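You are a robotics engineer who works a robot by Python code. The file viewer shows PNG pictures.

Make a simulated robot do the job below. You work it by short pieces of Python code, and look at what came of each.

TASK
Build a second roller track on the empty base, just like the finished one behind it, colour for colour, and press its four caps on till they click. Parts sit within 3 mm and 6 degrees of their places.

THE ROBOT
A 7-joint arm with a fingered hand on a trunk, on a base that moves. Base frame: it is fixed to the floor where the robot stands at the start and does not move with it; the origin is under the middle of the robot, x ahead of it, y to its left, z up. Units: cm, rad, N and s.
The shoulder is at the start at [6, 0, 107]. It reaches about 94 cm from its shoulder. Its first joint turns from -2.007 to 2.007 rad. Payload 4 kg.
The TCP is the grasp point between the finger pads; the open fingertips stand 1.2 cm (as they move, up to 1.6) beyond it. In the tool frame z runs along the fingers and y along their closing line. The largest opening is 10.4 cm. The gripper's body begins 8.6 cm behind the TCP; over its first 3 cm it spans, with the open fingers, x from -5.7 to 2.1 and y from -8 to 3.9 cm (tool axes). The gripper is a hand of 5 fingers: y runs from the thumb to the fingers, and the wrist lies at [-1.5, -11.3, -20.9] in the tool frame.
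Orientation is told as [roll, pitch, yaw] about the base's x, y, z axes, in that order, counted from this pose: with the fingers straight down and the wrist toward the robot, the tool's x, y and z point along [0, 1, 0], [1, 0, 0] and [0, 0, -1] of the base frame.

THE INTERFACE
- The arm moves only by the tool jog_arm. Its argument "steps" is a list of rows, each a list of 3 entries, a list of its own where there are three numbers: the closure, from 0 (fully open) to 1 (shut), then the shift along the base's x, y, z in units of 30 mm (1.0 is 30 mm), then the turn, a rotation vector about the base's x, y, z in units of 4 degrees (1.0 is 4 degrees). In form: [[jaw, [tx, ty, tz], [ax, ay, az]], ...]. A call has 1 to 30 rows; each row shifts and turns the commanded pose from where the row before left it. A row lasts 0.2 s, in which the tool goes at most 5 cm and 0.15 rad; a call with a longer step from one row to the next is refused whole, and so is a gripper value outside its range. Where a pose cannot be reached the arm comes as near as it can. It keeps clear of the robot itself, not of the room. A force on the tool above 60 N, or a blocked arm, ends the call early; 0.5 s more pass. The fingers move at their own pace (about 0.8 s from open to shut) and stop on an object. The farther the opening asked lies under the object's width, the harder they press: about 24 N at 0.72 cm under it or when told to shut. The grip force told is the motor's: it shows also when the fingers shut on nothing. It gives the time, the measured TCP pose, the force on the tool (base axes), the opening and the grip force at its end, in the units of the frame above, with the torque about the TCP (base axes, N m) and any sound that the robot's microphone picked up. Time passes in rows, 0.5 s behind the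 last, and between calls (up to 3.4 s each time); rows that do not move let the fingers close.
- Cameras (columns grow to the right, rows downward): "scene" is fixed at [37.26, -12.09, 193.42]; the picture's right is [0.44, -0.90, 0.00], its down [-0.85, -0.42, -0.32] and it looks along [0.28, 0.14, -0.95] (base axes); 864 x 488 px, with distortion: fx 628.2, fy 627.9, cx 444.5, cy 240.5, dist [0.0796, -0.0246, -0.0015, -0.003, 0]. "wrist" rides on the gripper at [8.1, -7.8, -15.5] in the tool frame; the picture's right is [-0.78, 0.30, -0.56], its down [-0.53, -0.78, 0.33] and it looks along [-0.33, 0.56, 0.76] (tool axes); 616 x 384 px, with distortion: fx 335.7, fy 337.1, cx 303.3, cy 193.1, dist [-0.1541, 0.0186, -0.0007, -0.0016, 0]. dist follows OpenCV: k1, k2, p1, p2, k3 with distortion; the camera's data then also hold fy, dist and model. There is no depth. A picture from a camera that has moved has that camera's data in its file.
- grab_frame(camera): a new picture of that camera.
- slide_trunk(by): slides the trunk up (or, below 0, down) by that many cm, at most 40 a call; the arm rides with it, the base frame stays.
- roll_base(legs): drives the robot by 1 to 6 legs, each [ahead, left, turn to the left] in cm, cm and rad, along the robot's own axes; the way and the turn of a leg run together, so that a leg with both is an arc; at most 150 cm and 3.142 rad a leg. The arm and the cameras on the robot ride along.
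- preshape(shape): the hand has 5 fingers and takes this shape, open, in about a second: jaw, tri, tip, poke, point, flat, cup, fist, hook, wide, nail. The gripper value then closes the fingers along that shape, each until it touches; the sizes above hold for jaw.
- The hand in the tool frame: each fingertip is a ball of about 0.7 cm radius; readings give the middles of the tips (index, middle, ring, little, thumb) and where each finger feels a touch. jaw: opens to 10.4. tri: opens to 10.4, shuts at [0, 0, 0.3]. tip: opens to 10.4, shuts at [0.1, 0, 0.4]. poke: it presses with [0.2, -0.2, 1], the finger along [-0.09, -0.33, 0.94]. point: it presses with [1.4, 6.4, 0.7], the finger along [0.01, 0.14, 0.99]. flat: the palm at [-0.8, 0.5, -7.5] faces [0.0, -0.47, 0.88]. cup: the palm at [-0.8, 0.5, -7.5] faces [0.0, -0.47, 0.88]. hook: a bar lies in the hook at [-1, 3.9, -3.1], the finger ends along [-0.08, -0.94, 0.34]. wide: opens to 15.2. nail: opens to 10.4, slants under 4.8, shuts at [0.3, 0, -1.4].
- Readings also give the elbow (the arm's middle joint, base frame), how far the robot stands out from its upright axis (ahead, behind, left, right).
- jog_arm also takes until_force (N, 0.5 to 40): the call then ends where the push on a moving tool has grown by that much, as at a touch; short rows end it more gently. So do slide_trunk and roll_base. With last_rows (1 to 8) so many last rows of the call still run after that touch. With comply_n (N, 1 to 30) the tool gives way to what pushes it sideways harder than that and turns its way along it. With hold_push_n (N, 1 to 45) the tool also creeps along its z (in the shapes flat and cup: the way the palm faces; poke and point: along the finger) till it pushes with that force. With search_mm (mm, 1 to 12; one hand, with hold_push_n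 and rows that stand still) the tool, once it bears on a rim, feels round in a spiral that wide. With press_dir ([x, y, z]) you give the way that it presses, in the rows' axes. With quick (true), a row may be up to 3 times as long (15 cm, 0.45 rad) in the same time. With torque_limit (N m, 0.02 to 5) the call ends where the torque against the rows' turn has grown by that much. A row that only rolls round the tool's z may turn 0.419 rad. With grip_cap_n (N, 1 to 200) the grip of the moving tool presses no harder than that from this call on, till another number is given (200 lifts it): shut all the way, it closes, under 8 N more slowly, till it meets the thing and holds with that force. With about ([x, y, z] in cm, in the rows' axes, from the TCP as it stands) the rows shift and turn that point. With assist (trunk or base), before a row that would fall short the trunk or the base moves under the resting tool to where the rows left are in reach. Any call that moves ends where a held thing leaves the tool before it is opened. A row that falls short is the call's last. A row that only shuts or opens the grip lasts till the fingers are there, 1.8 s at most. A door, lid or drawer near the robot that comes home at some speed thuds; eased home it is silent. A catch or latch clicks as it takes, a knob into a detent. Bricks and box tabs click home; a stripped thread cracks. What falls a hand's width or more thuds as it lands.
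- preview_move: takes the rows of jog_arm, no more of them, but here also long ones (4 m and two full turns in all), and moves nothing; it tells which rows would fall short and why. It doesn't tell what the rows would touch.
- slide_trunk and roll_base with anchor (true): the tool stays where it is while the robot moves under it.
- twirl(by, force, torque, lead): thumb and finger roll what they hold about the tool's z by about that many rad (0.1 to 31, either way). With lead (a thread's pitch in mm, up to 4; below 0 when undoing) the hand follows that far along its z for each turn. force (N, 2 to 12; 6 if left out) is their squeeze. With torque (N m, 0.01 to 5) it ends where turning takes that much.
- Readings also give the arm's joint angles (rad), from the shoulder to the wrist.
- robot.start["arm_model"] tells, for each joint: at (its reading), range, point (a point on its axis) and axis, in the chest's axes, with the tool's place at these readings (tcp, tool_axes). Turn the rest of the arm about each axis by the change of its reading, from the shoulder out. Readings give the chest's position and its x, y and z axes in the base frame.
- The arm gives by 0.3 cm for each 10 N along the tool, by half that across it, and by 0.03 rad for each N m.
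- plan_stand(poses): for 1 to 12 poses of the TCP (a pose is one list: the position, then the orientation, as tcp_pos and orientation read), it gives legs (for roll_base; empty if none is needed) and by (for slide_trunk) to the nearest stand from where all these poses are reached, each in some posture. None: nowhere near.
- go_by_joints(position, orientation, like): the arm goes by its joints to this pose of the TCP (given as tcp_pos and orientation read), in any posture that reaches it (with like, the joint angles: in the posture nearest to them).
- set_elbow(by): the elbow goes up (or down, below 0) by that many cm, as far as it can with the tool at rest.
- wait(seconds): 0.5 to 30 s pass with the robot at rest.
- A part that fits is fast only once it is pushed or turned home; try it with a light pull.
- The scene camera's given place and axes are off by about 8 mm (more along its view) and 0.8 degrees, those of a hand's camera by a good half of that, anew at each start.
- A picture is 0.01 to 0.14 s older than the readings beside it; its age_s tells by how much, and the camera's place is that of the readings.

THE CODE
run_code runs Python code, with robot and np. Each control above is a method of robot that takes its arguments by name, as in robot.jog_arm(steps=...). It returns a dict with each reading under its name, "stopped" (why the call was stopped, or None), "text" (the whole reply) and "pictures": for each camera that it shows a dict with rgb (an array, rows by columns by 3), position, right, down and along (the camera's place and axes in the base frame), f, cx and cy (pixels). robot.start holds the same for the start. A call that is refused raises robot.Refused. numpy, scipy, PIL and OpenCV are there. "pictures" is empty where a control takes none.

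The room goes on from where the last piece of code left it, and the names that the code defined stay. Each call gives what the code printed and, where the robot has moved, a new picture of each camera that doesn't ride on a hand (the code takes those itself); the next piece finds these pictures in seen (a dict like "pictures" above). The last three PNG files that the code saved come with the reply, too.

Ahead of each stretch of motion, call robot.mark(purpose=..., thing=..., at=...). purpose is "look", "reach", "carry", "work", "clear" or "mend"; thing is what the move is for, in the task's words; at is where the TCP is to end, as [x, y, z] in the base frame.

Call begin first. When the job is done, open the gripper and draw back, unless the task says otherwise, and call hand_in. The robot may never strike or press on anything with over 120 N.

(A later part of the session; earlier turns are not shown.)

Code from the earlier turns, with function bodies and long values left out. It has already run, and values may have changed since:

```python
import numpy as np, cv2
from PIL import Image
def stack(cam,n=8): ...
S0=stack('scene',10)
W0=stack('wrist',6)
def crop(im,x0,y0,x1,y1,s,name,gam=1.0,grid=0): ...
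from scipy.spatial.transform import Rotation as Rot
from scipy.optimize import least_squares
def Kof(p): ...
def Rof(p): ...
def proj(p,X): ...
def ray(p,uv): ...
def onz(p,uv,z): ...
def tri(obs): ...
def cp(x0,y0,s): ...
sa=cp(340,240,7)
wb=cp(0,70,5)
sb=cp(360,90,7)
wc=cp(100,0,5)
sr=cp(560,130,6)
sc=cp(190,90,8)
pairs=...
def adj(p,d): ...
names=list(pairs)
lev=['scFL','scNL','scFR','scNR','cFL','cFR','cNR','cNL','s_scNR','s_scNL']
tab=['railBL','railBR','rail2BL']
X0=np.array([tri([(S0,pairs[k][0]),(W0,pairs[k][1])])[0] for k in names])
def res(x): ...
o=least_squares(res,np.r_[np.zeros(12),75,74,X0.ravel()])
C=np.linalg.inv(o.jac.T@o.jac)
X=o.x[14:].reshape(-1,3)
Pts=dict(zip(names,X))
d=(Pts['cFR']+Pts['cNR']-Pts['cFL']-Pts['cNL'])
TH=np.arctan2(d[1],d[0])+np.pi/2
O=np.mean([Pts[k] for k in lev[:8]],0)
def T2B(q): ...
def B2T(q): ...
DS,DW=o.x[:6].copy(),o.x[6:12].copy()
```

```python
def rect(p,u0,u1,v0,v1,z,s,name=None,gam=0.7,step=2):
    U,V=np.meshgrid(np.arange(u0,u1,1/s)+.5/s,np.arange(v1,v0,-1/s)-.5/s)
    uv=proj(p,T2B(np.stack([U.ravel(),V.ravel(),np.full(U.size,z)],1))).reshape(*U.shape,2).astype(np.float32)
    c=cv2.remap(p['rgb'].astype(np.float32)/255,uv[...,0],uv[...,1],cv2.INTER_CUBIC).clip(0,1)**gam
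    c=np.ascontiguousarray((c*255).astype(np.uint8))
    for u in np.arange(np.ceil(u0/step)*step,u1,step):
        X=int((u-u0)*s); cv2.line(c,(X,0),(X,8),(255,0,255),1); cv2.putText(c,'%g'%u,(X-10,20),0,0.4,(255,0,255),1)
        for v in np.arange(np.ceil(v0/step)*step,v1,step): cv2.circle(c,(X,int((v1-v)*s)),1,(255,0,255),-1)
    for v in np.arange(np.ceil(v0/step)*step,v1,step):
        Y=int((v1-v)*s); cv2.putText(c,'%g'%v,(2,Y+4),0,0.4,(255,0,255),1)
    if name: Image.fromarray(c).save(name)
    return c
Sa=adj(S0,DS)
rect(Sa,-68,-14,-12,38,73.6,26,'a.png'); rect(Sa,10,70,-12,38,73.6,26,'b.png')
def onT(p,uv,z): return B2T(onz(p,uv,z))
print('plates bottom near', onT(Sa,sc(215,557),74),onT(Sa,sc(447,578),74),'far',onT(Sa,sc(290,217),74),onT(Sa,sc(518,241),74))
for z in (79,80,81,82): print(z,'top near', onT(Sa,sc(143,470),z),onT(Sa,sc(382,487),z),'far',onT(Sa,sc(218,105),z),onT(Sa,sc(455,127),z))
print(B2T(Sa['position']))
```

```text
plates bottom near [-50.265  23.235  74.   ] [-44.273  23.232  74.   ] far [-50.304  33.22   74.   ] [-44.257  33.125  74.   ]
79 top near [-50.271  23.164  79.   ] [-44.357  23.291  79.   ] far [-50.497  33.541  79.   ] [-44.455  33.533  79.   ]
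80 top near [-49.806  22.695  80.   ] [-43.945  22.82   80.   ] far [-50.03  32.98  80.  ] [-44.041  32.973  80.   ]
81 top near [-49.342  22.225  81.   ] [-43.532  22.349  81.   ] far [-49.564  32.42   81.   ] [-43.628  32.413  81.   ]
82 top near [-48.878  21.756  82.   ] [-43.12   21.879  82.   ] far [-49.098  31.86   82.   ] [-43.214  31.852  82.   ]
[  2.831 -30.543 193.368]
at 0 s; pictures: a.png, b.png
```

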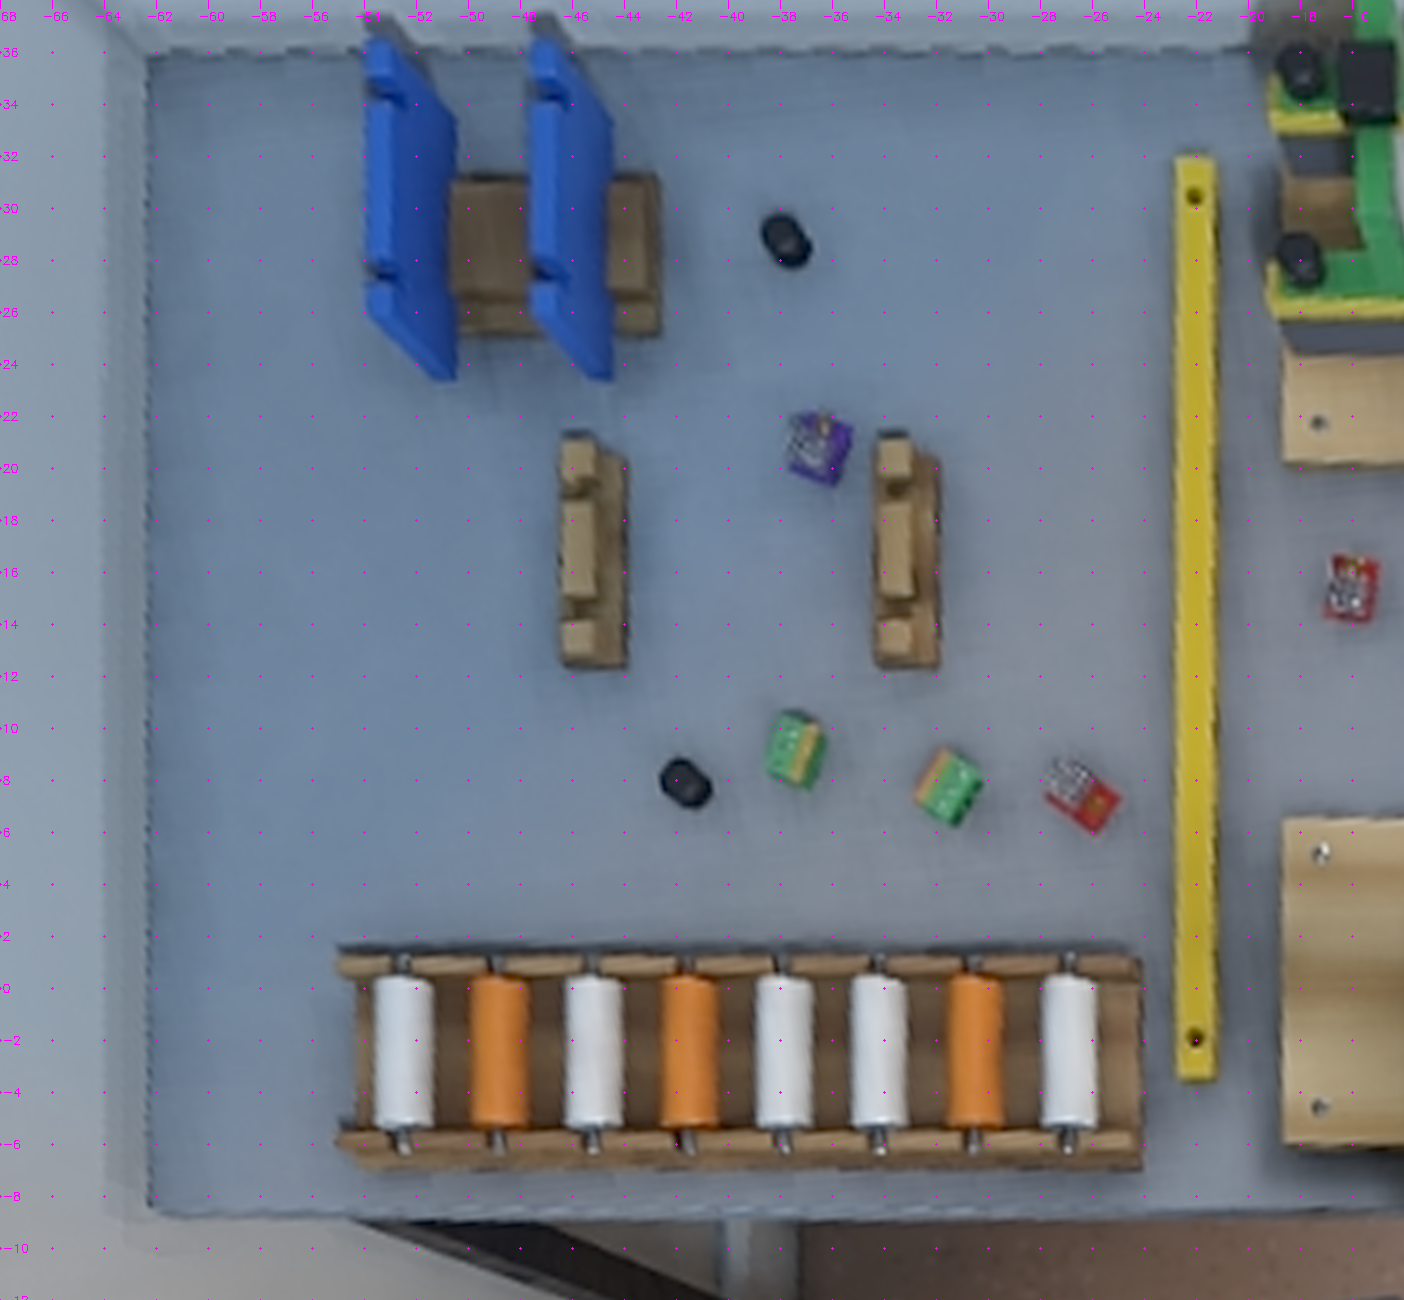

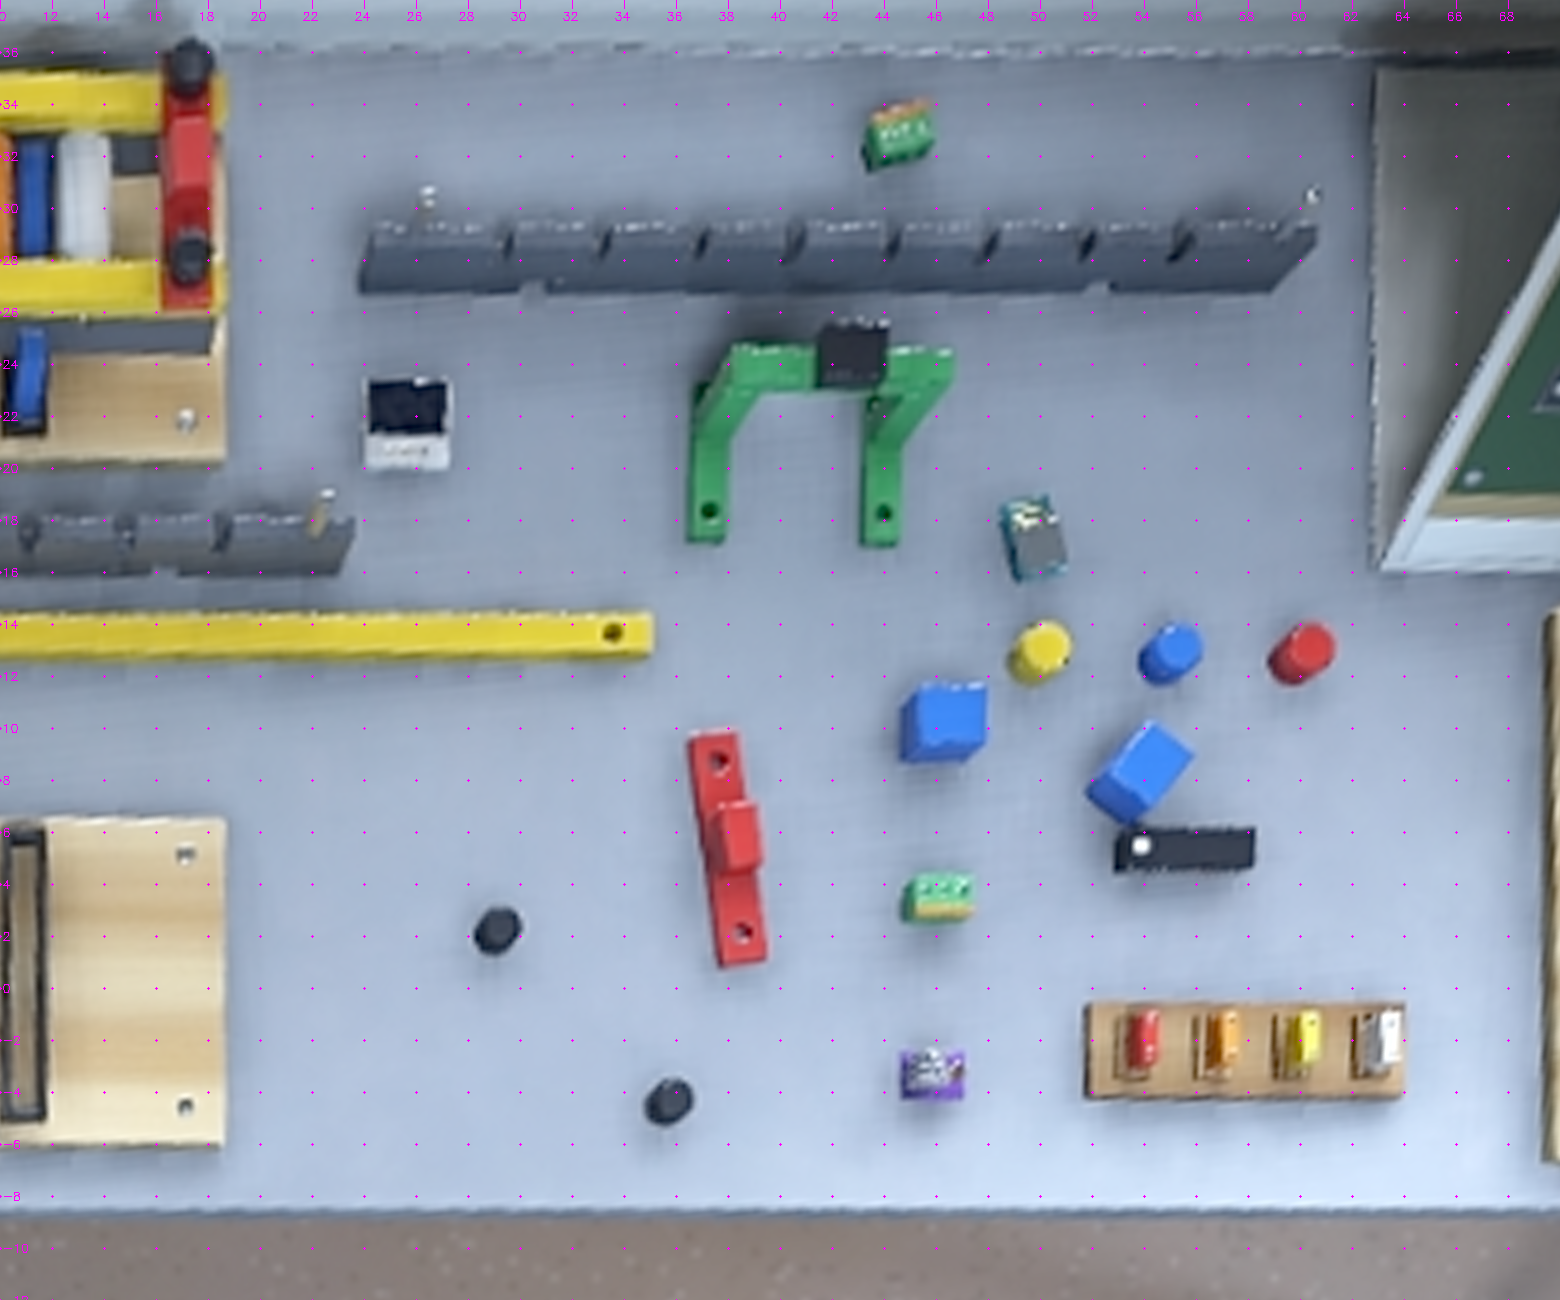

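```python
R0=np.array([[0,1,0],[1,0,0],[0,0,-1.]])
def Rtool(o): return Rot.from_euler('xyz',o).as_matrix()@R0
def Ori(R): return Rot.from_matrix(R@R0.T).as_euler('xyz')
def MT(): 
    c,s=np.cos(TH),np.sin(TH); return np.array([[s,-c,0],[c,s,0],[0,0,1]])  # rows: u,v,z in base
def RT(yaw,ru=0,rv=0):
    M=MT(); return Rot.from_rotvec(M[0]*np.radians(ru)+M[1]*np.radians(rv)).as_matrix()@Rot.from_euler('z',TH+np.radians(yaw)).as_matrix()@R0
LOG=[]; last=robot.start
def keep(r,show=True):
    global last
    last=r; LOG.append({k:v for k,v in r.items() if k!='pictures'})
    if show: status()
    return r
def pose(): return np.array(last['tcp_pos'],float),Rtool(last['orientation'])
def angT(R):
    # yaw in table frame and tilt about u,v in degrees
    Q=R@R0.T; y=np.degrees(np.arctan2(Q[1,0]-Q[0,1],Q[0,0]+Q[1,1])-TH)
    t=Rot.from_matrix(R@RT(y).T).as_rotvec(); return np.r_[y,np.degrees(MT()[:2]@t)]
def status():
    p,R=pose(); r=last
    print('t',r.get('clock'),'T',B2T(p).round(2),'ang',angT(R).round(2),'F',(MT()@np.array(r['force'])).round(1),'Tq',(MT()@np.array(r['ft_torque'])).round(2),'open',r['opening'],'grip',r['finger_force'],'stop',r['stopped'],{k:v for k,v in r.items() if 'sound' in k or 'touch' in k or 'mean' in k})
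def onv(p,uv,v):
    d=MT()@ray(p,uv)[0]; c=B2T(p['position']); return c+d*(v-c[1])/d[1]
for v in (36.5,37.5,38.5): print(v,'reveal',onv(Sa,(597,42),v),'sill-wall',onv(Sa,(578,42),v))
for z in (92,95,98,101): print(z,'sill front',onT(Sa,(577,74),z))
crop(S0,540,0,864,130,4,'a.png',1.0,20)
poses=[list(T2B(t))+list(Ori(RT(y))) for t,y in [((-50.8,28.2,78.3),90),((-44.8,28.2,78.3),90),((-11,0,79),90),((11,0,79),90),((-50.8,28.2,88),90)]]
r=robot.plan_stand(poses=poses); print(r['text'])
poses=[list(T2B(t))+list(Ori(RT(y))) for t,y in [((41.2,27.3,76.3),0),((-51,-2.8,76),90),((-37,28,75),30),((12.6,0,81),90),((-16,0,88),-90),((0,-3.3,80),0)]]
r=robot.plan_stand(poses=poses); print(r['text'])
```

```text
36.5 reveal [ 21.528  36.5   104.223] sill-wall [ 18.468  36.5   103.891]
37.5 reveal [ 21.807  37.5   102.893] sill-wall [ 18.701  37.5   102.556]
38.5 reveal [ 22.086  38.5   101.563] sill-wall [ 18.934  38.5   101.222]
92 sill front [20.585 38.472 92.   ]
95 sill front [20.06  36.429 95.   ]
98 sill front [19.534 34.387 98.   ]
101 sill front [ 19.009  32.344 101.   ]
legs: [[30.0, 15.0, 0.0]]
by: 0.0
legs: [[30.0, -7.5, 0.0]]
by: -20.0
at 0 s; pictures: scene, a.png
```

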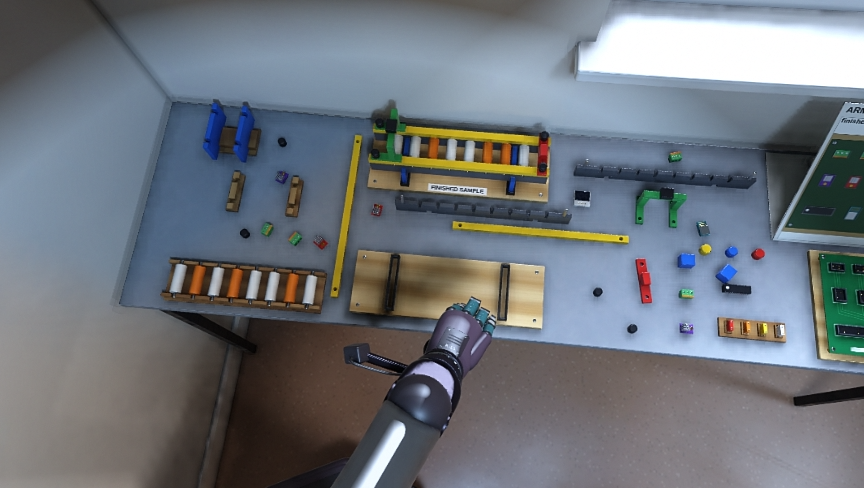

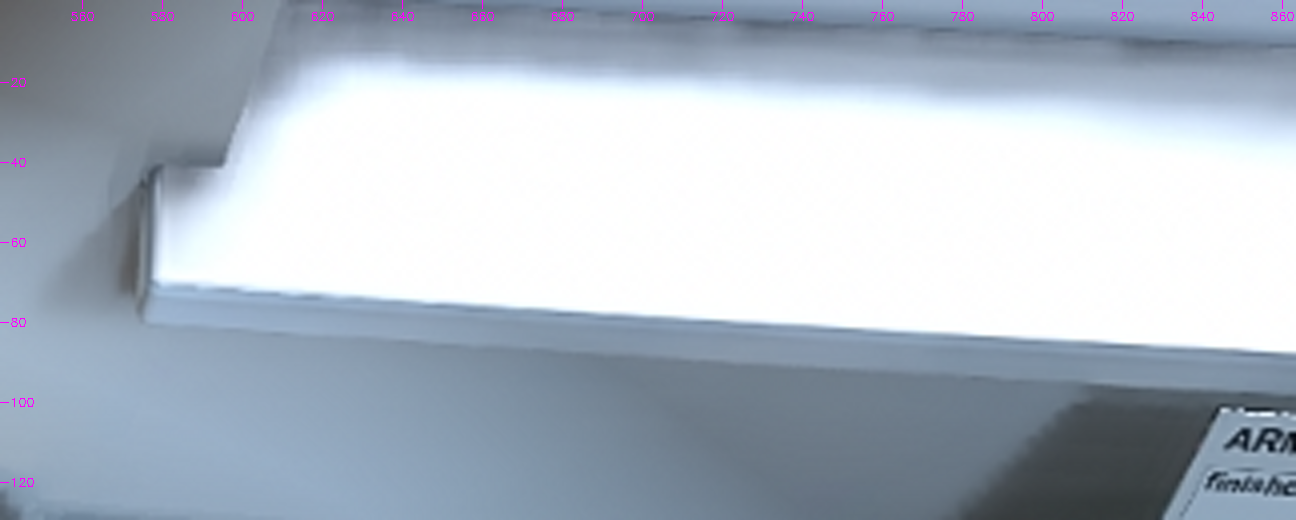

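```python
VIEWS=[]
def snap(tag,n=4,scene=False):
    w=stack('wrist',n); w['tag']=tag; w['read']={k:v for k,v in last.items() if k!='pictures'}; VIEWS.append(w)
    if scene:
        s=stack('scene',3); w['scene']=s
    return w
W0['tag']='start'; W0['read']={k:v for k,v in robot.start.items() if k!='pictures'}; W0['scene']=S0; VIEWS.append(W0)
def leg_to(u,v,head):
    x,y,h=last['robot x, y, heading']; A=np.array(last['chest axes']); h=np.arctan2(A[0][1],A[0][0])
    t=T2B([u,v,0])[:2]-np.array([x,y]); turn=TH+np.radians(head)-h
    a=-(h+turn/2); d=np.array([[np.cos(a),-np.sin(a)],[np.sin(a),np.cos(a)]])@t/np.sinc(turn/2/np.pi)
    return [float(d[0]),float(d[1]),float(turn)]
leg=leg_to(-22,-39,0); print(leg)
robot.mark(purpose='reach',thing='blue plate',at=[float(x) for x in T2B([-44.8,28.2,78.3])])
r=keep(robot.roll_base(legs=[leg])); print(r['text'])
print(B2T(list(r['robot x, y, heading'][:2])+[0]))
w=snap('A0',6,True); crop(w,0,0,616,384,2.5,'a.png',0.8,40)
```

```text
[21.934267532928192, 4.204213350643974, 0.3567006453023249]
t 2.0 T [-15.88  12.28  97.47] ang [-0.1  -0.23  0.06] F [ 0.7  0.3 -0.1] Tq [-0.   -0.04  0.02] open 10.39 grip 0.0 stop None {}
clock: 2.0
tcp_pos: [70.93, 20.25, 97.47]
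orientation: [0.001, 0.004, 0.355]
force: [0.5, -0.6, -0.1]
ft_torque: [-0.04, -0.01, 0.02]
opening: 10.39
finger_force: 0.0
shape: jaw
fingertips: [[0.6, 5.72, 0.3], [-1.1, 5.81, 0.41], [-2.68, 5.95, 0.03], [-4.31, 5.75, -1.86], [-0.01, -5.86, 0.16]]
joint angles: [0.777, 0.281, 0.635, 2.039, -0.154, 0.243, -0.079]
elbow: [35.37, 6.09, 140.27]
trunk travel left (down, up): [-65.0, 34.0]
robot x, y, heading: [20.51, 8.19, 0.348]
stands out: [59.1, 27.6, 27.6, 27.6]
chest position: [20.88, 7.9, 107.06]
chest axes: [[0.9382, 0.3462, -0.0012], [-0.3462, 0.9382, -0.0003], [0.001, 0.0007, 1.0]]
[-22.187 -39.176   0.   ]
at 2 s; pictures: scene, a.png
```

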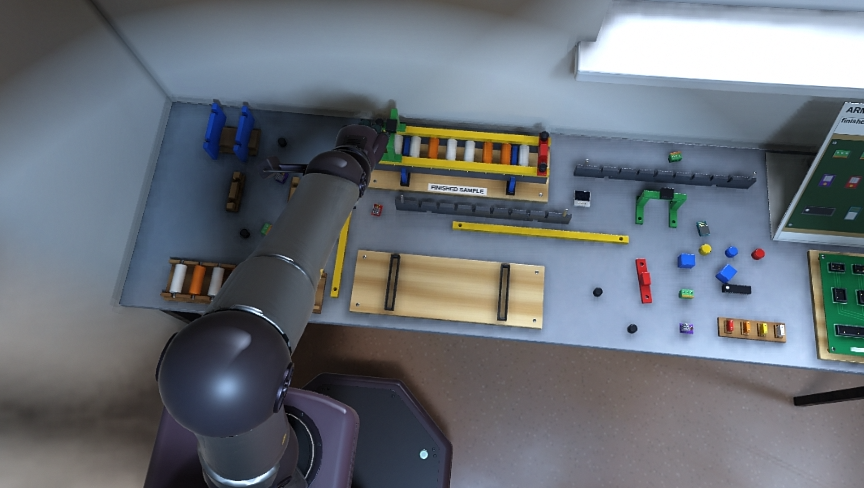

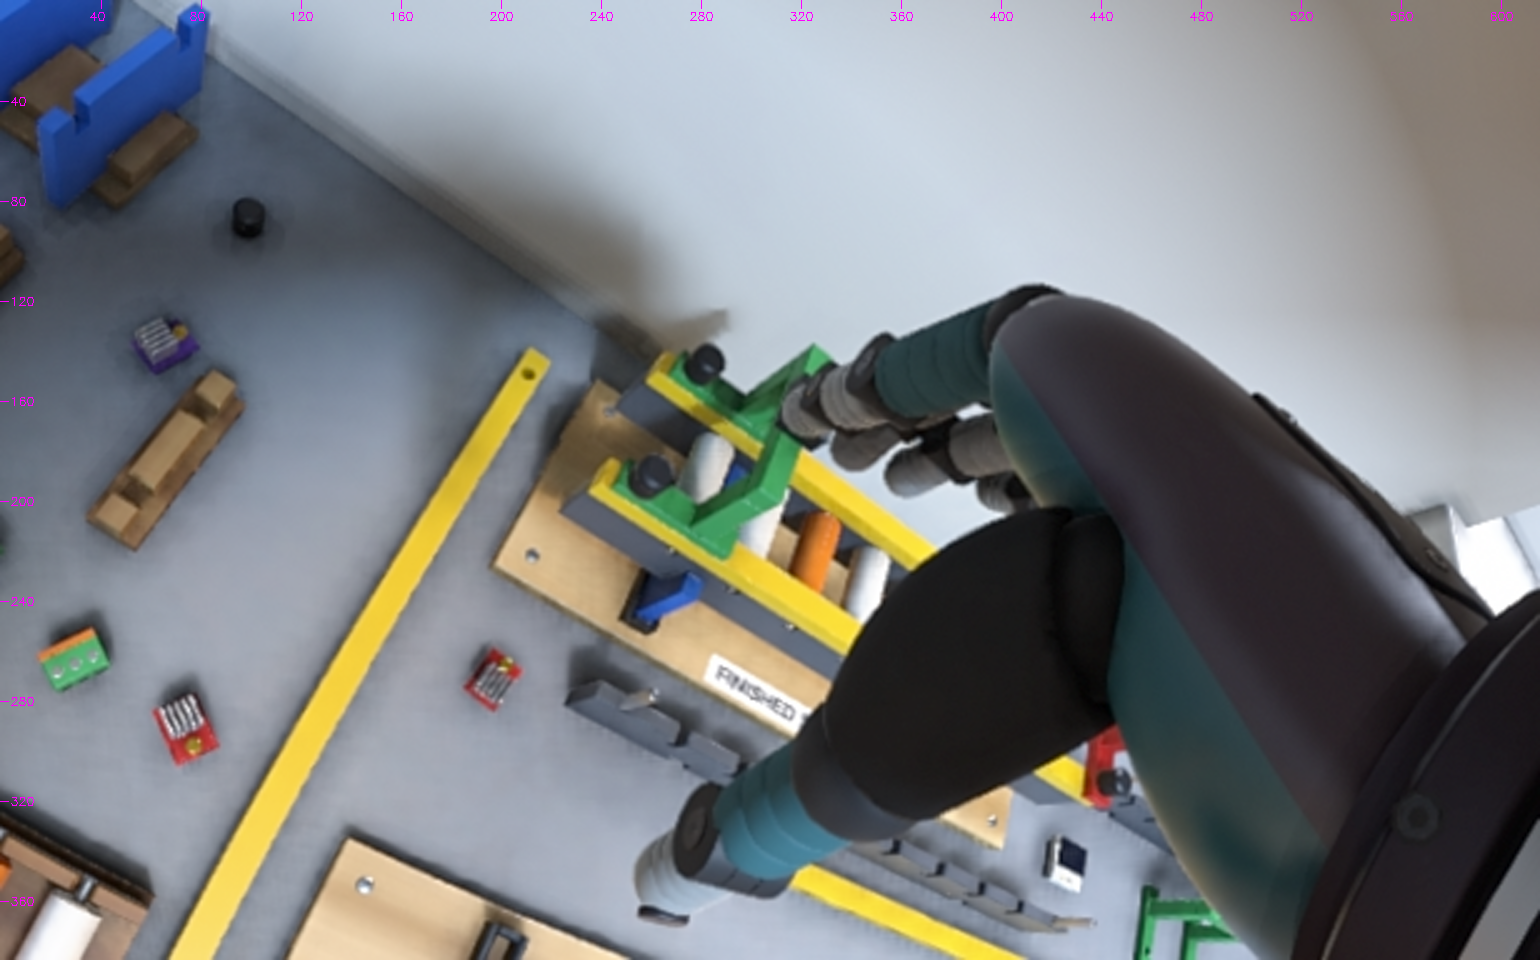

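```python
def rel(w):
    p=np.array(w['read']['tcp_pos']); R=Rtool(w['read']['orientation'])
    return R.T@(w['position']-p), Rof(w)@R
for w in VIEWS:
    t,Q=rel(w); print(t,Rot.from_matrix(Q).as_rotvec(), np.round(Q,4).ravel())
W1=VIEWS[1]; S1=W1['scene']
crop(W1,0,0,130,110,10,'a.png',0.6,10); crop(W1,180,120,350,320,7,'b.png',0.7,20); crop(W1,0,240,240,384,6,'c.png',0.8,20)
```

```text
[  8.339  -7.738 -15.603] [ 0.673 -0.673 -2.504] [-0.775  0.298 -0.557 -0.537 -0.775  0.333 -0.333  0.557  0.761]
[  8.269  -7.71  -15.531] [ 0.676 -0.673 -2.506] [-0.775  0.296 -0.558 -0.535 -0.776  0.332 -0.335  0.556  0.76 ]
at 2 s; pictures: a.png, b.png, c.png
```

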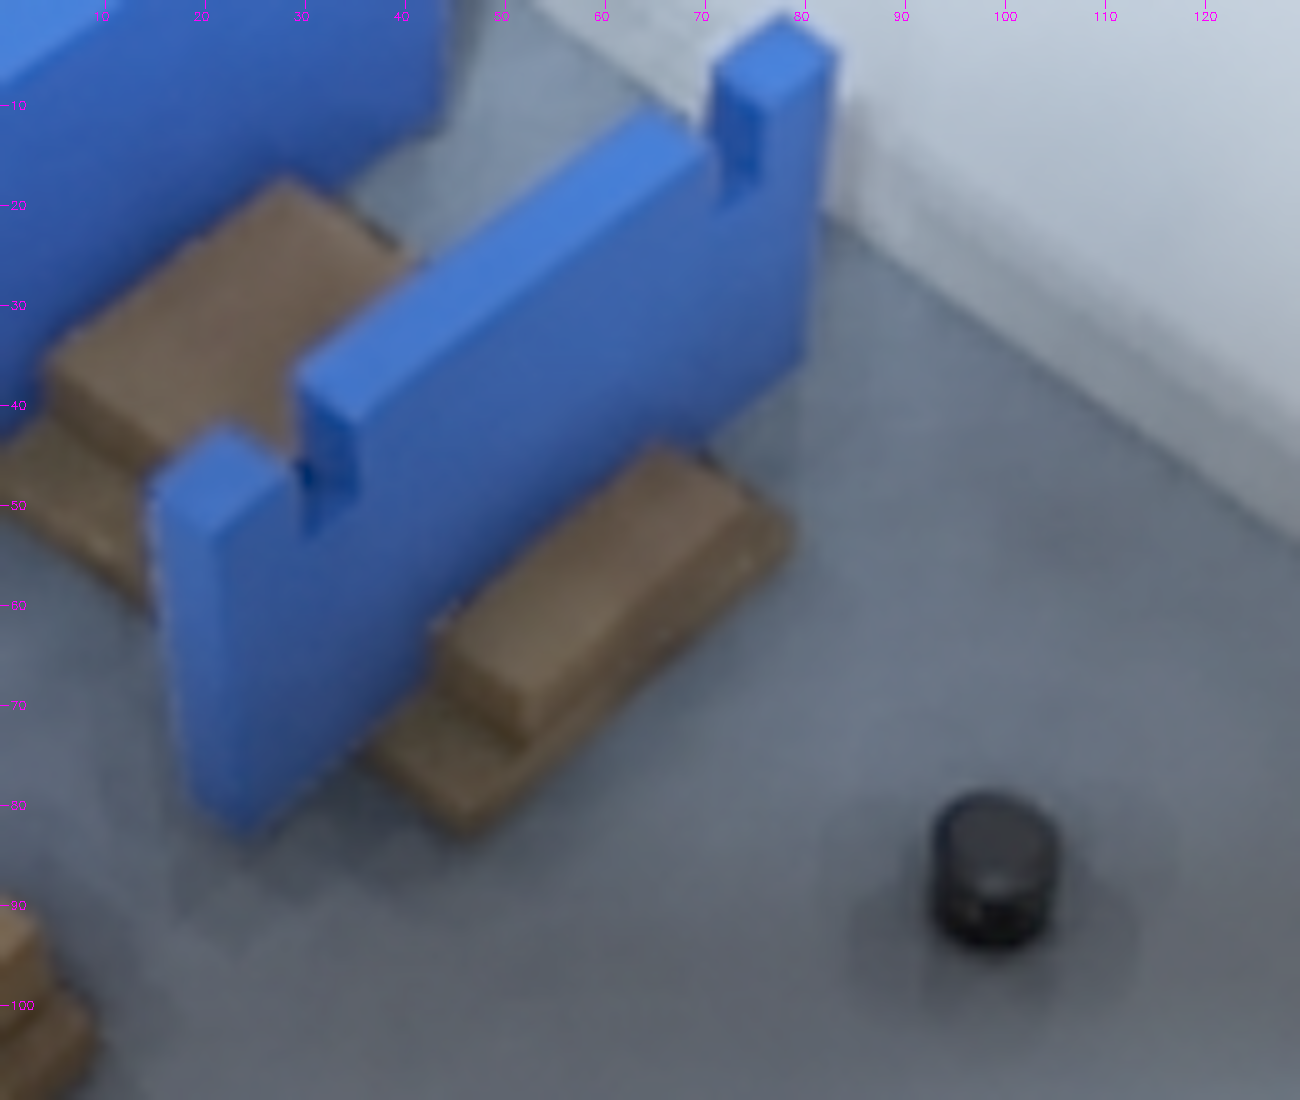

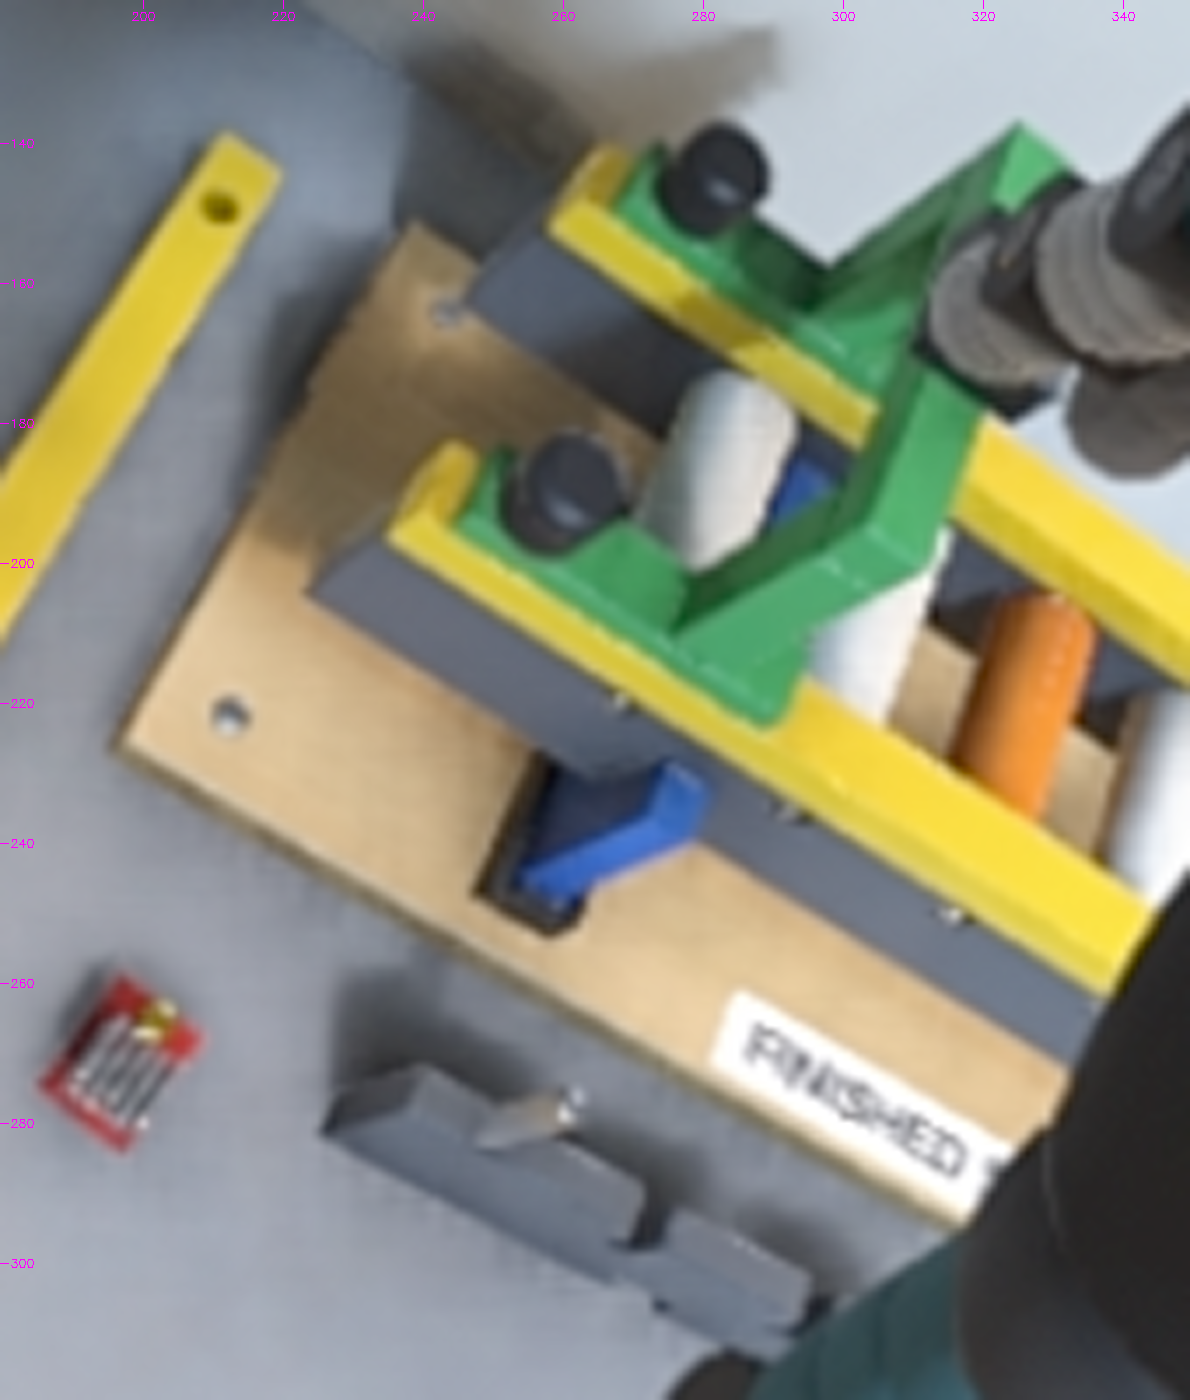

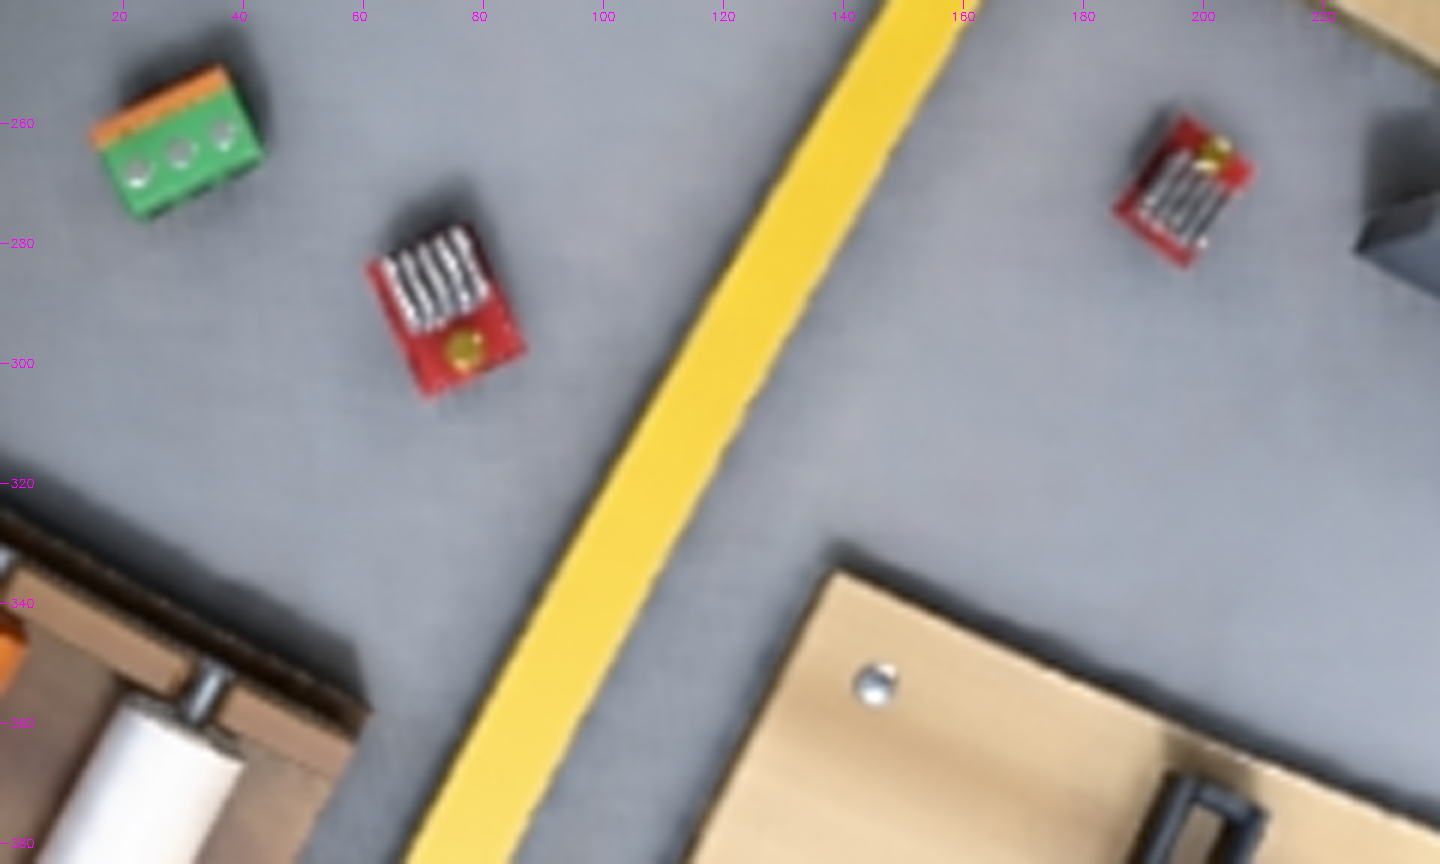

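```python
a1=cp(0,0,10); b1=cp(180,120,7); c1=cp(0,240,6)
OBS={}
def ob(n,view,uv): OBS.setdefault(n,{})[view]=np.array(uv,float)
for k,(a,b) in pairs.items(): ob(k,'S',a); ob(k,0,b)
f1=cp(0,0,2.5)
for n,uv in {'scFL':c1(875,685),'cFL':c1(836,570),'s_scNL':b1(230,716),'pinL':b1(571,1104),'railBL':b1(320,1133),'holeY2F':b1(220,207),'s_cNL':b1(124,740),
 'capNL':b1(572,474),'capFL':b1(724,163),'s_railBL':b1(305,594),'s_scNR':f1(993,821),
 'p1BNR':a1(247,838),'p1BFR':a1(803,360),'p1TNR':a1(215,541),'p1TNL':a1(153,489),'p1TFR':a1(838,57),'p1TFL':a1(780,14),'cap1':a1(995,843),'p2BFR':a1(441,128),
 'rackNR':a1(470,841)}.items(): ob(n,1,uv)
for n,uv in {'s_cNL':sb(53,678),'capNL':sb(103,438),'capFL':sb(133,225),'s_railBL':sb(79,552),'p1BNR':sc(447,578),'p1BFR':sc(518,241),'p2BFR':sc(290,217),'p2BNR':sc(215,557),'p1TFR':sc(452,128),'p1TNL':sc(347,463),'cap1':sc(733,408),'rackNR':sc(531,527)}.items(): ob(n,'S',uv)
ob('holeY2F','S',cp(140,85,5)(1088,282))
LEV={'zb':(['cFL','cFR','cNR','cNL','s_cNL'],0),'zs':(['scFL','scNL','scFR','scNR','s_scNR','s_scNL'],0),'zt':(['railBL','railBR','rail2BL','rackNR'],0),'zy':(['holeY','holeY2F'],0),'zcap':(['capNL','capFL','capNR','capFR'],0),'zpin':(['pinL','pinR','pin2L'],0),'zp':(['p1TNR','p1TNL','p1TFR','p1TFL'],0),'zpb':(['p1BNR','p1BFR','p2BFR','p2BNR'],0),'zr':(['s_railBL','s_railBR'],0)}
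DV={}
def cam(v):
    if v=='S': return adj(S0,DS)
    return adj(adj(VIEWS[v],DW),DV.get(v,np.zeros(6)))
def BA(verbose=True):
    global DS,DW,DV,Pts,ZL
    names=list(OBS); vs=sorted({v for o in OBS.values() for v in o if v!='S'}); lv=list(LEV)
    X0=np.array([Pts[n] if n in Pts else (tri([(cam(v),uv) for v,uv in OBS[n].items()])[0] if len(OBS[n])>1 else onz(cam(list(OBS[n])[0]),list(OBS[n].values())[0],75)) for n in names])
    idx={v:[i for i,n in enumerate(names) if v in OBS[n]] for v in vs+['S']}
    uvs={v:np.array([OBS[names[i]][v] for i in idx[v]]) for v in idx}
    n0=12+6*len(vs); n1=n0+len(lv)
    def res(x,parts=False):
        ds,dw=x[:6],x[6:12]; X=x[n1:].reshape(-1,3)
        r=[ds/np.array([.5,.5,.8,.009,.009,.009]),dw/np.array([.3,.3,.4,.006,.006,.006])]; P={}
        P['S']=proj(adj(S0,ds),X[idx['S']])-uvs['S']; r.append(P['S'].ravel()/0.35)
        for j,v in enumerate(vs):
            dv=x[12+6*j:18+6*j]; r.append(dv/np.array([.03,.03,.03,.001,.001,.001]))
            P[v]=proj(adj(adj(VIEWS[v],dw),dv),X[idx[v]])-uvs[v]; r.append(P[v].ravel()/0.45)
        for j,l in enumerate(lv): r.append([(X[names.index(k),2]-x[n0+j])/0.02 for k in LEV[l][0] if k in names])
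        r.append([(x[n0+lv.index('zs')]-x[n0+lv.index('zb')]-0.06)/0.04])
        return P if parts else np.concatenate(r)
    x0=np.r_[DS,DW,np.zeros(6*len(vs)),[np.mean([X0[names.index(k),2] for k in LEV[l][0] if k in names]) for l in lv],X0.ravel()]
    o=least_squares(res,x0,loss='soft_l1',f_scale=2); sd=np.sqrt(np.diag(np.linalg.pinv(o.jac.T@o.jac)))
    DS,DW=o.x[:6],o.x[6:12]; DV={v:o.x[12+6*j:18+6*j] for j,v in enumerate(vs)}; ZL=dict(zip(lv,o.x[n0:n1].round(2))); Pts=dict(zip(names,o.x[n1:].reshape(-1,3)))
    print('cost',o.cost,'n',len(o.fun)-len(x0)); print('DS',DS*[1,1,1,1000,1000,1000],sd[:6]*[1,1,1,1000,1000,1000]); print('DW',DW*[1,1,1,1000,1000,1000],sd[6:12]*[1,1,1,1000,1000,1000]); print(ZL,sd[n0])
    for v in vs: print(v,DV[v]*[1,1,1,1000,1000,1000])
    P=res(o.x,True)
    for v in P:
        for i,e in zip(idx[v],P[v]):
            if np.hypot(*e)>1: print('big',v,names[i],e)
    if verbose:
        for n in names: print(n,B2T(Pts[n]))
BA()
```

```text
cost 23.924398640487944 n 67
DS [ 0.12  -0.024 -0.051 -5.998  2.106 -2.157] [0.389 0.401 0.448 3.619 3.535 3.62 ]
DW [-0.003  0.153 -0.099 -2.316 -4.879  9.334] [0.254 0.256 0.377 3.258 2.606 2.89 ]
{'zb': np.float64(74.78), 'zs': np.float64(74.85), 'zt': np.float64(73.68), 'zy': np.float64(74.84), 'zcap': np.float64(85.01), 'zpin': np.float64(80.1), 'zp': np.float64(79.4), 'zpb': np.float64(74.02), 'zr': np.float64(78.1)} 0.43735601691862913
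0 [-0.002 -0.    -0.005  0.008 -0.096 -0.061]
1 [ 0.002  0.002  0.005 -0.071 -0.03   0.268]
big S p1TNL [-0.235  1.269]
big 0 rail2BL [-0.032  1.183]
scFL [-16.969   4.617  74.854]
scNL [-16.936  -5.015  74.854]
scFR [17.088  4.819 74.854]
scNR [17.11  -4.818 74.854]
cFL [-18.422   6.016  74.78 ]
cFR [18.624  6.208 74.782]
cNR [18.606 -6.188 74.784]
cNL [-18.345  -6.385  74.782]
holeY [ 1.201 13.139 74.843]
s_scNR [17.007 21.261 74.854]
s_scNL [-17.053  21.005  74.854]
pinL [-10.52   16.111  80.108]
pinR [21.494 16.306 80.103]
pin2L [25.195 27.233 80.102]
capNR [15.921 22.647 85.005]
capFR [15.942 29.487 85.009]
railBL [-12.006  15.664  73.681]
railBR [23.055 15.936 73.681]
rail2BL [23.734 26.9   73.684]
s_railBR [17.466 22.357 78.099]
holeY2F [-21.846  29.638  74.843]
s_cNL [-18.437  19.618  74.782]
capNL [-16.207  22.543  85.008]
capFL [-16.203  29.067  85.009]
s_railBL [-17.541  22.147  78.102]
p1BNR [-44.279  22.933  74.021]
p1BFR [-44.323  32.93   74.022]
p1TNR [-44.249  22.922  79.4  ]
p1TNL [-45.176  23.064  79.4  ]
p1TFR [-44.382  32.983  79.4  ]
p1TFL [-45.277  33.032  79.4  ]
cap1 [-37.443  27.885  75.294]
p2BFR [-50.262  32.786  74.019]
rackNR [-42.546  24.734  73.682]
p2BNR [-50.249  22.87   74.021]
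at 2 s; pictures: none, as the robot has not moved
```

```python
def setframe():
    global TH,O
    L=Pts['cFL']+Pts['cNL']+Pts['scFL']+Pts['scNL']; Rr=Pts['cFR']+Pts['cNR']+Pts['scFR']+Pts['scNR']
    d=Rr-L; TH=np.arctan2(d[1],d[0])+np.pi/2; O=(L+Rr)/8; O[2]=0; print('TH',np.degrees(TH),O)
setframe()
for n in ['p1BNR','p1BFR','p1TNR','p1TNL','p1TFR','p1TFL','p2BNR','p2BFR']: print(n,B2T(Pts[n]))
JAW=0.0
def jw(op): return float(np.clip(1-op/10.4,0,1))
def plan(wps,vmax=3.6,wmax=0.125,start=None,blend=4.0,acc=1.3,endv=None,hold=0):
    """wps: list of (T-frame position, R (base), jaw or None). Returns rows for jog_arm."""
    p0,Rs=start if start is not None else pose()
    Ps=[p0]+[T2B(w[0]) for w in wps]; Rl=[Rs]+[w[1] for w in wps]; J=[JAW]
    for w in wps: J.append(J[-1] if w[2] is None else w[2])
    # rotation as accumulated rotation vector relative to the start (fine for mostly vertical turns)
    rv=[np.zeros(3)]
    for a,b in zip(Rl[:-1],Rl[1:]):
        c=Rot.from_matrix(b@Rs.T).as_rotvec(); pred=rv[-1]+Rot.from_matrix(b@a.T).as_rotvec()
        n=np.linalg.norm(c); alt=c*(1-2*np.pi/n) if n>1e-6 else c
        rv.append(c if np.linalg.norm(c-pred)<=np.linalg.norm(alt-pred) else alt)
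    k=vmax/wmax; Q=[np.r_[p,r*k,j] for p,r,j in zip(Ps,rv,J)]
    pts=[Q[0]]
    for i in range(1,len(Q)-1):
        a,b,c=Q[i-1],Q[i],Q[i+1]; la=np.linalg.norm((b-a)[:3])+1e-9; lb=np.linalg.norm((c-b)[:3])+1e-9
        bl=wps[i-1][3] if len(wps[i-1])>3 else blend
        A=b+(a-b)*min(0.5,bl/la); B=b+(c-b)*min(0.5,bl/lb)
        for t in np.linspace(0,1,15): pts.append((1-t)**2*A+2*t*(1-t)*b+t*t*B)
    pts.append(Q[-1]); pts=np.array(pts); d=np.diff(pts,axis=0)
    ds=np.maximum(np.linalg.norm(d[:,:3],axis=1),np.linalg.norm(d[:,3:6],axis=1))+1e-9; s=np.r_[0,np.cumsum(ds)]; L=s[-1]
    for n in range(1,200):
        i=np.arange(n); v=np.minimum(vmax,np.minimum(acc*(i+0.7),(endv or acc*0.5)+acc*0.7*(n-1-i)))
        if v.sum()>=L: break
    ss=np.cumsum(v)/v.sum()*L
    q=np.stack([np.interp(ss,s,pts[:,j]) for j in range(7)],1)
    rows=[]; pp=p0; Rp=Rs
    for x in q:
        Rn=Rot.from_rotvec(x[3:6]/k).as_matrix()@Rs
        rows.append([float(np.clip(x[6],0,1)),[float(z) for z in (x[:3]-pp)/3],[float(z) for z in np.degrees(Rot.from_matrix(Rn@Rp.T).as_rotvec())/4]]); pp=x[:3]; Rp=Rn
    rows+=[[rows[-1][0],[0,0,0],[0,0,0]]]*hold
    return rows
def run(rows,**kw):
    global JAW
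    assert len(rows)<=30,len(rows)
    r=robot.jog_arm(steps=rows,**kw); JAW=rows[-1][0]; keep(r); return r
def go(wps,check=True,jog={},**kw):
    rows=plan(wps,**kw)
    if check:
        t=robot.preview_move(steps=rows)['text']; 
        if 'short' in t and 'no row' not in t.lower(): print(t)
    print('rows',len(rows)); return run(rows,**jog)
def mark(purpose,thing,t): robot.mark(purpose=purpose,thing=thing,at=[round(float(x),2) for x in T2B(t)])
rows=plan([((-44.6,28.2,87),RT(90),jw(3.6))]); print(len(rows)); r=robot.preview_move(steps=rows); print(r)
```

```text
TH 20.754974268362222 [64.913  0.958  0.   ]
p1BNR [-44.245  23.272  74.021]
p1BFR [-44.234  33.269  74.022]
p1TNR [-44.215  23.26   79.4  ]
p1TNL [-45.141  23.408  79.4  ]
p1TFR [-44.293  33.322  79.4  ]
p1TFL [-45.187  33.376  79.4  ]
p2BNR [-50.215  23.242  74.021]
p2BFR [-50.173  33.157  74.019]
16
{'stopped': None, 'text': 'every row is in reach\nfingertips at the last pose, as now bent (base frame): [[72.8, 57.8, 86.8], [74.4, 58.5, 86.7], [76.0, 59.1, 87.1], [77.5, 59.4, 89.0], [77.5, 47.1, 86.9]]', 'every row is in reach': '', 'fingertips at the last pose, as now bent (base frame)': [[72.8, 57.8, 86.8], [74.4, 58.5, 86.7], [76.0, 59.1, 87.1], [77.5, 59.4, 89.0], [77.5, 47.1, 86.9]], 'pictures': {}}
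at 2 s; pictures: scene
```

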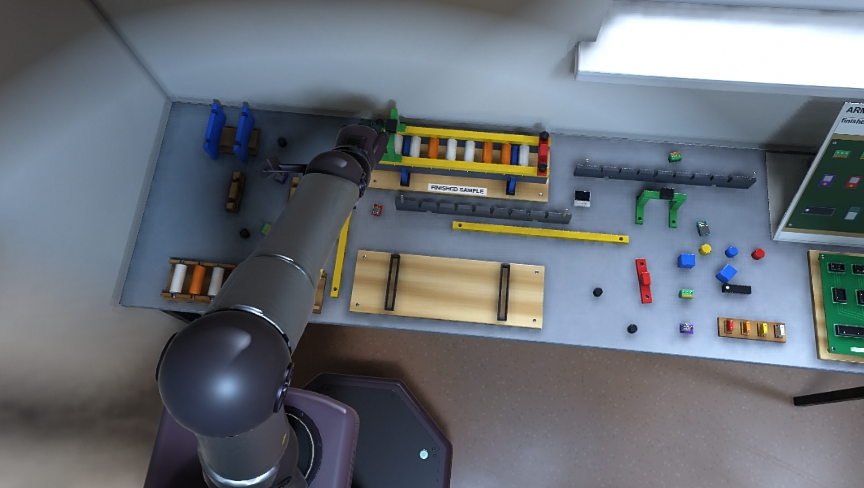

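```python
def go(wps,jog={},**kw):
    rows=plan(wps,**kw); return run(rows,**jog)
def pv(wps,**kw):
    rows=plan(wps,**kw); print(len(rows),robot.preview_move(steps=rows)['text'].split('\nfingertips')[0])
mark('reach','blue plate',(-44.72,28.3,78.3))
r=keep(robot.preshape(shape='tri')); print(r['fingertips'])
r=go([((-44.7,28.3,84.5),RT(90),jw(3.6))]); print(r['text'])
w=snap('p1above',6,True); crop(w,0,0,616,384,2.5,'a.png',0.7,40); print(rel(w)[0],Rot.from_matrix(rel(w)[1]).as_rotvec())
```

```text
t 3.0 T [-15.89  12.47  97.51] ang [-0.53 -0.17  0.17] F [-0.1  1.  -0.2] Tq [-0.03 -0.01 -0.04] open 10.2 grip 0.1 stop None {}
[[0.78, 5.9, 0.23], [-0.94, 5.85, 0.46], [-2.51, -0.64, -5.3], [-3.55, -0.91, -5.56], [-0.01, -5.86, 0.16]]
t 7.4 T [-44.72  28.25  84.73] ang [89.88  0.17 -0.06] F [-0.6  0.  -0.2] Tq [-0.02 -0.    0.01] open 3.63 grip 0.1 stop None {}
clock: 7.4
tcp_pos: [75.48, 52.79, 84.73]
orientation: [-0.003, 0.001, 1.931]
force: [-0.2, 0.6, -0.2]
ft_torque: [-0.01, 0.02, 0.01]
opening: 3.63
finger_force: 0.1
shape: tri
fingertips: [[0.8, 2.48, 0.45], [-0.9, 2.49, 0.33], [-2.52, -0.76, -5.49], [-3.74, -0.77, -6.11], [0.03, -2.56, 0.37]]
joint angles: [0.197, 1.368, 1.065, 0.881, -0.456, 1.04, -1.253]
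elbow: [60.26, 15.15, 114.15]
joints allow a turn about the tool's z of: [3.316, -0.524]
trunk travel left (down, up): [-65.0, 34.0]
robot x, y, heading: [20.54, 8.2, 0.348]
stands out: [73.7, 27.6, 29.3, 27.6]
chest position: [20.89, 8.05, 106.92]
chest axes: [[0.9381, 0.3462, -0.0023], [-0.3462, 0.9382, -0.0008], [0.0019, 0.0015, 1.0]]
[  8.057  -7.628 -15.457] [ 0.674 -0.67  -2.508]
at 7 s; pictures: scene, a.png
```

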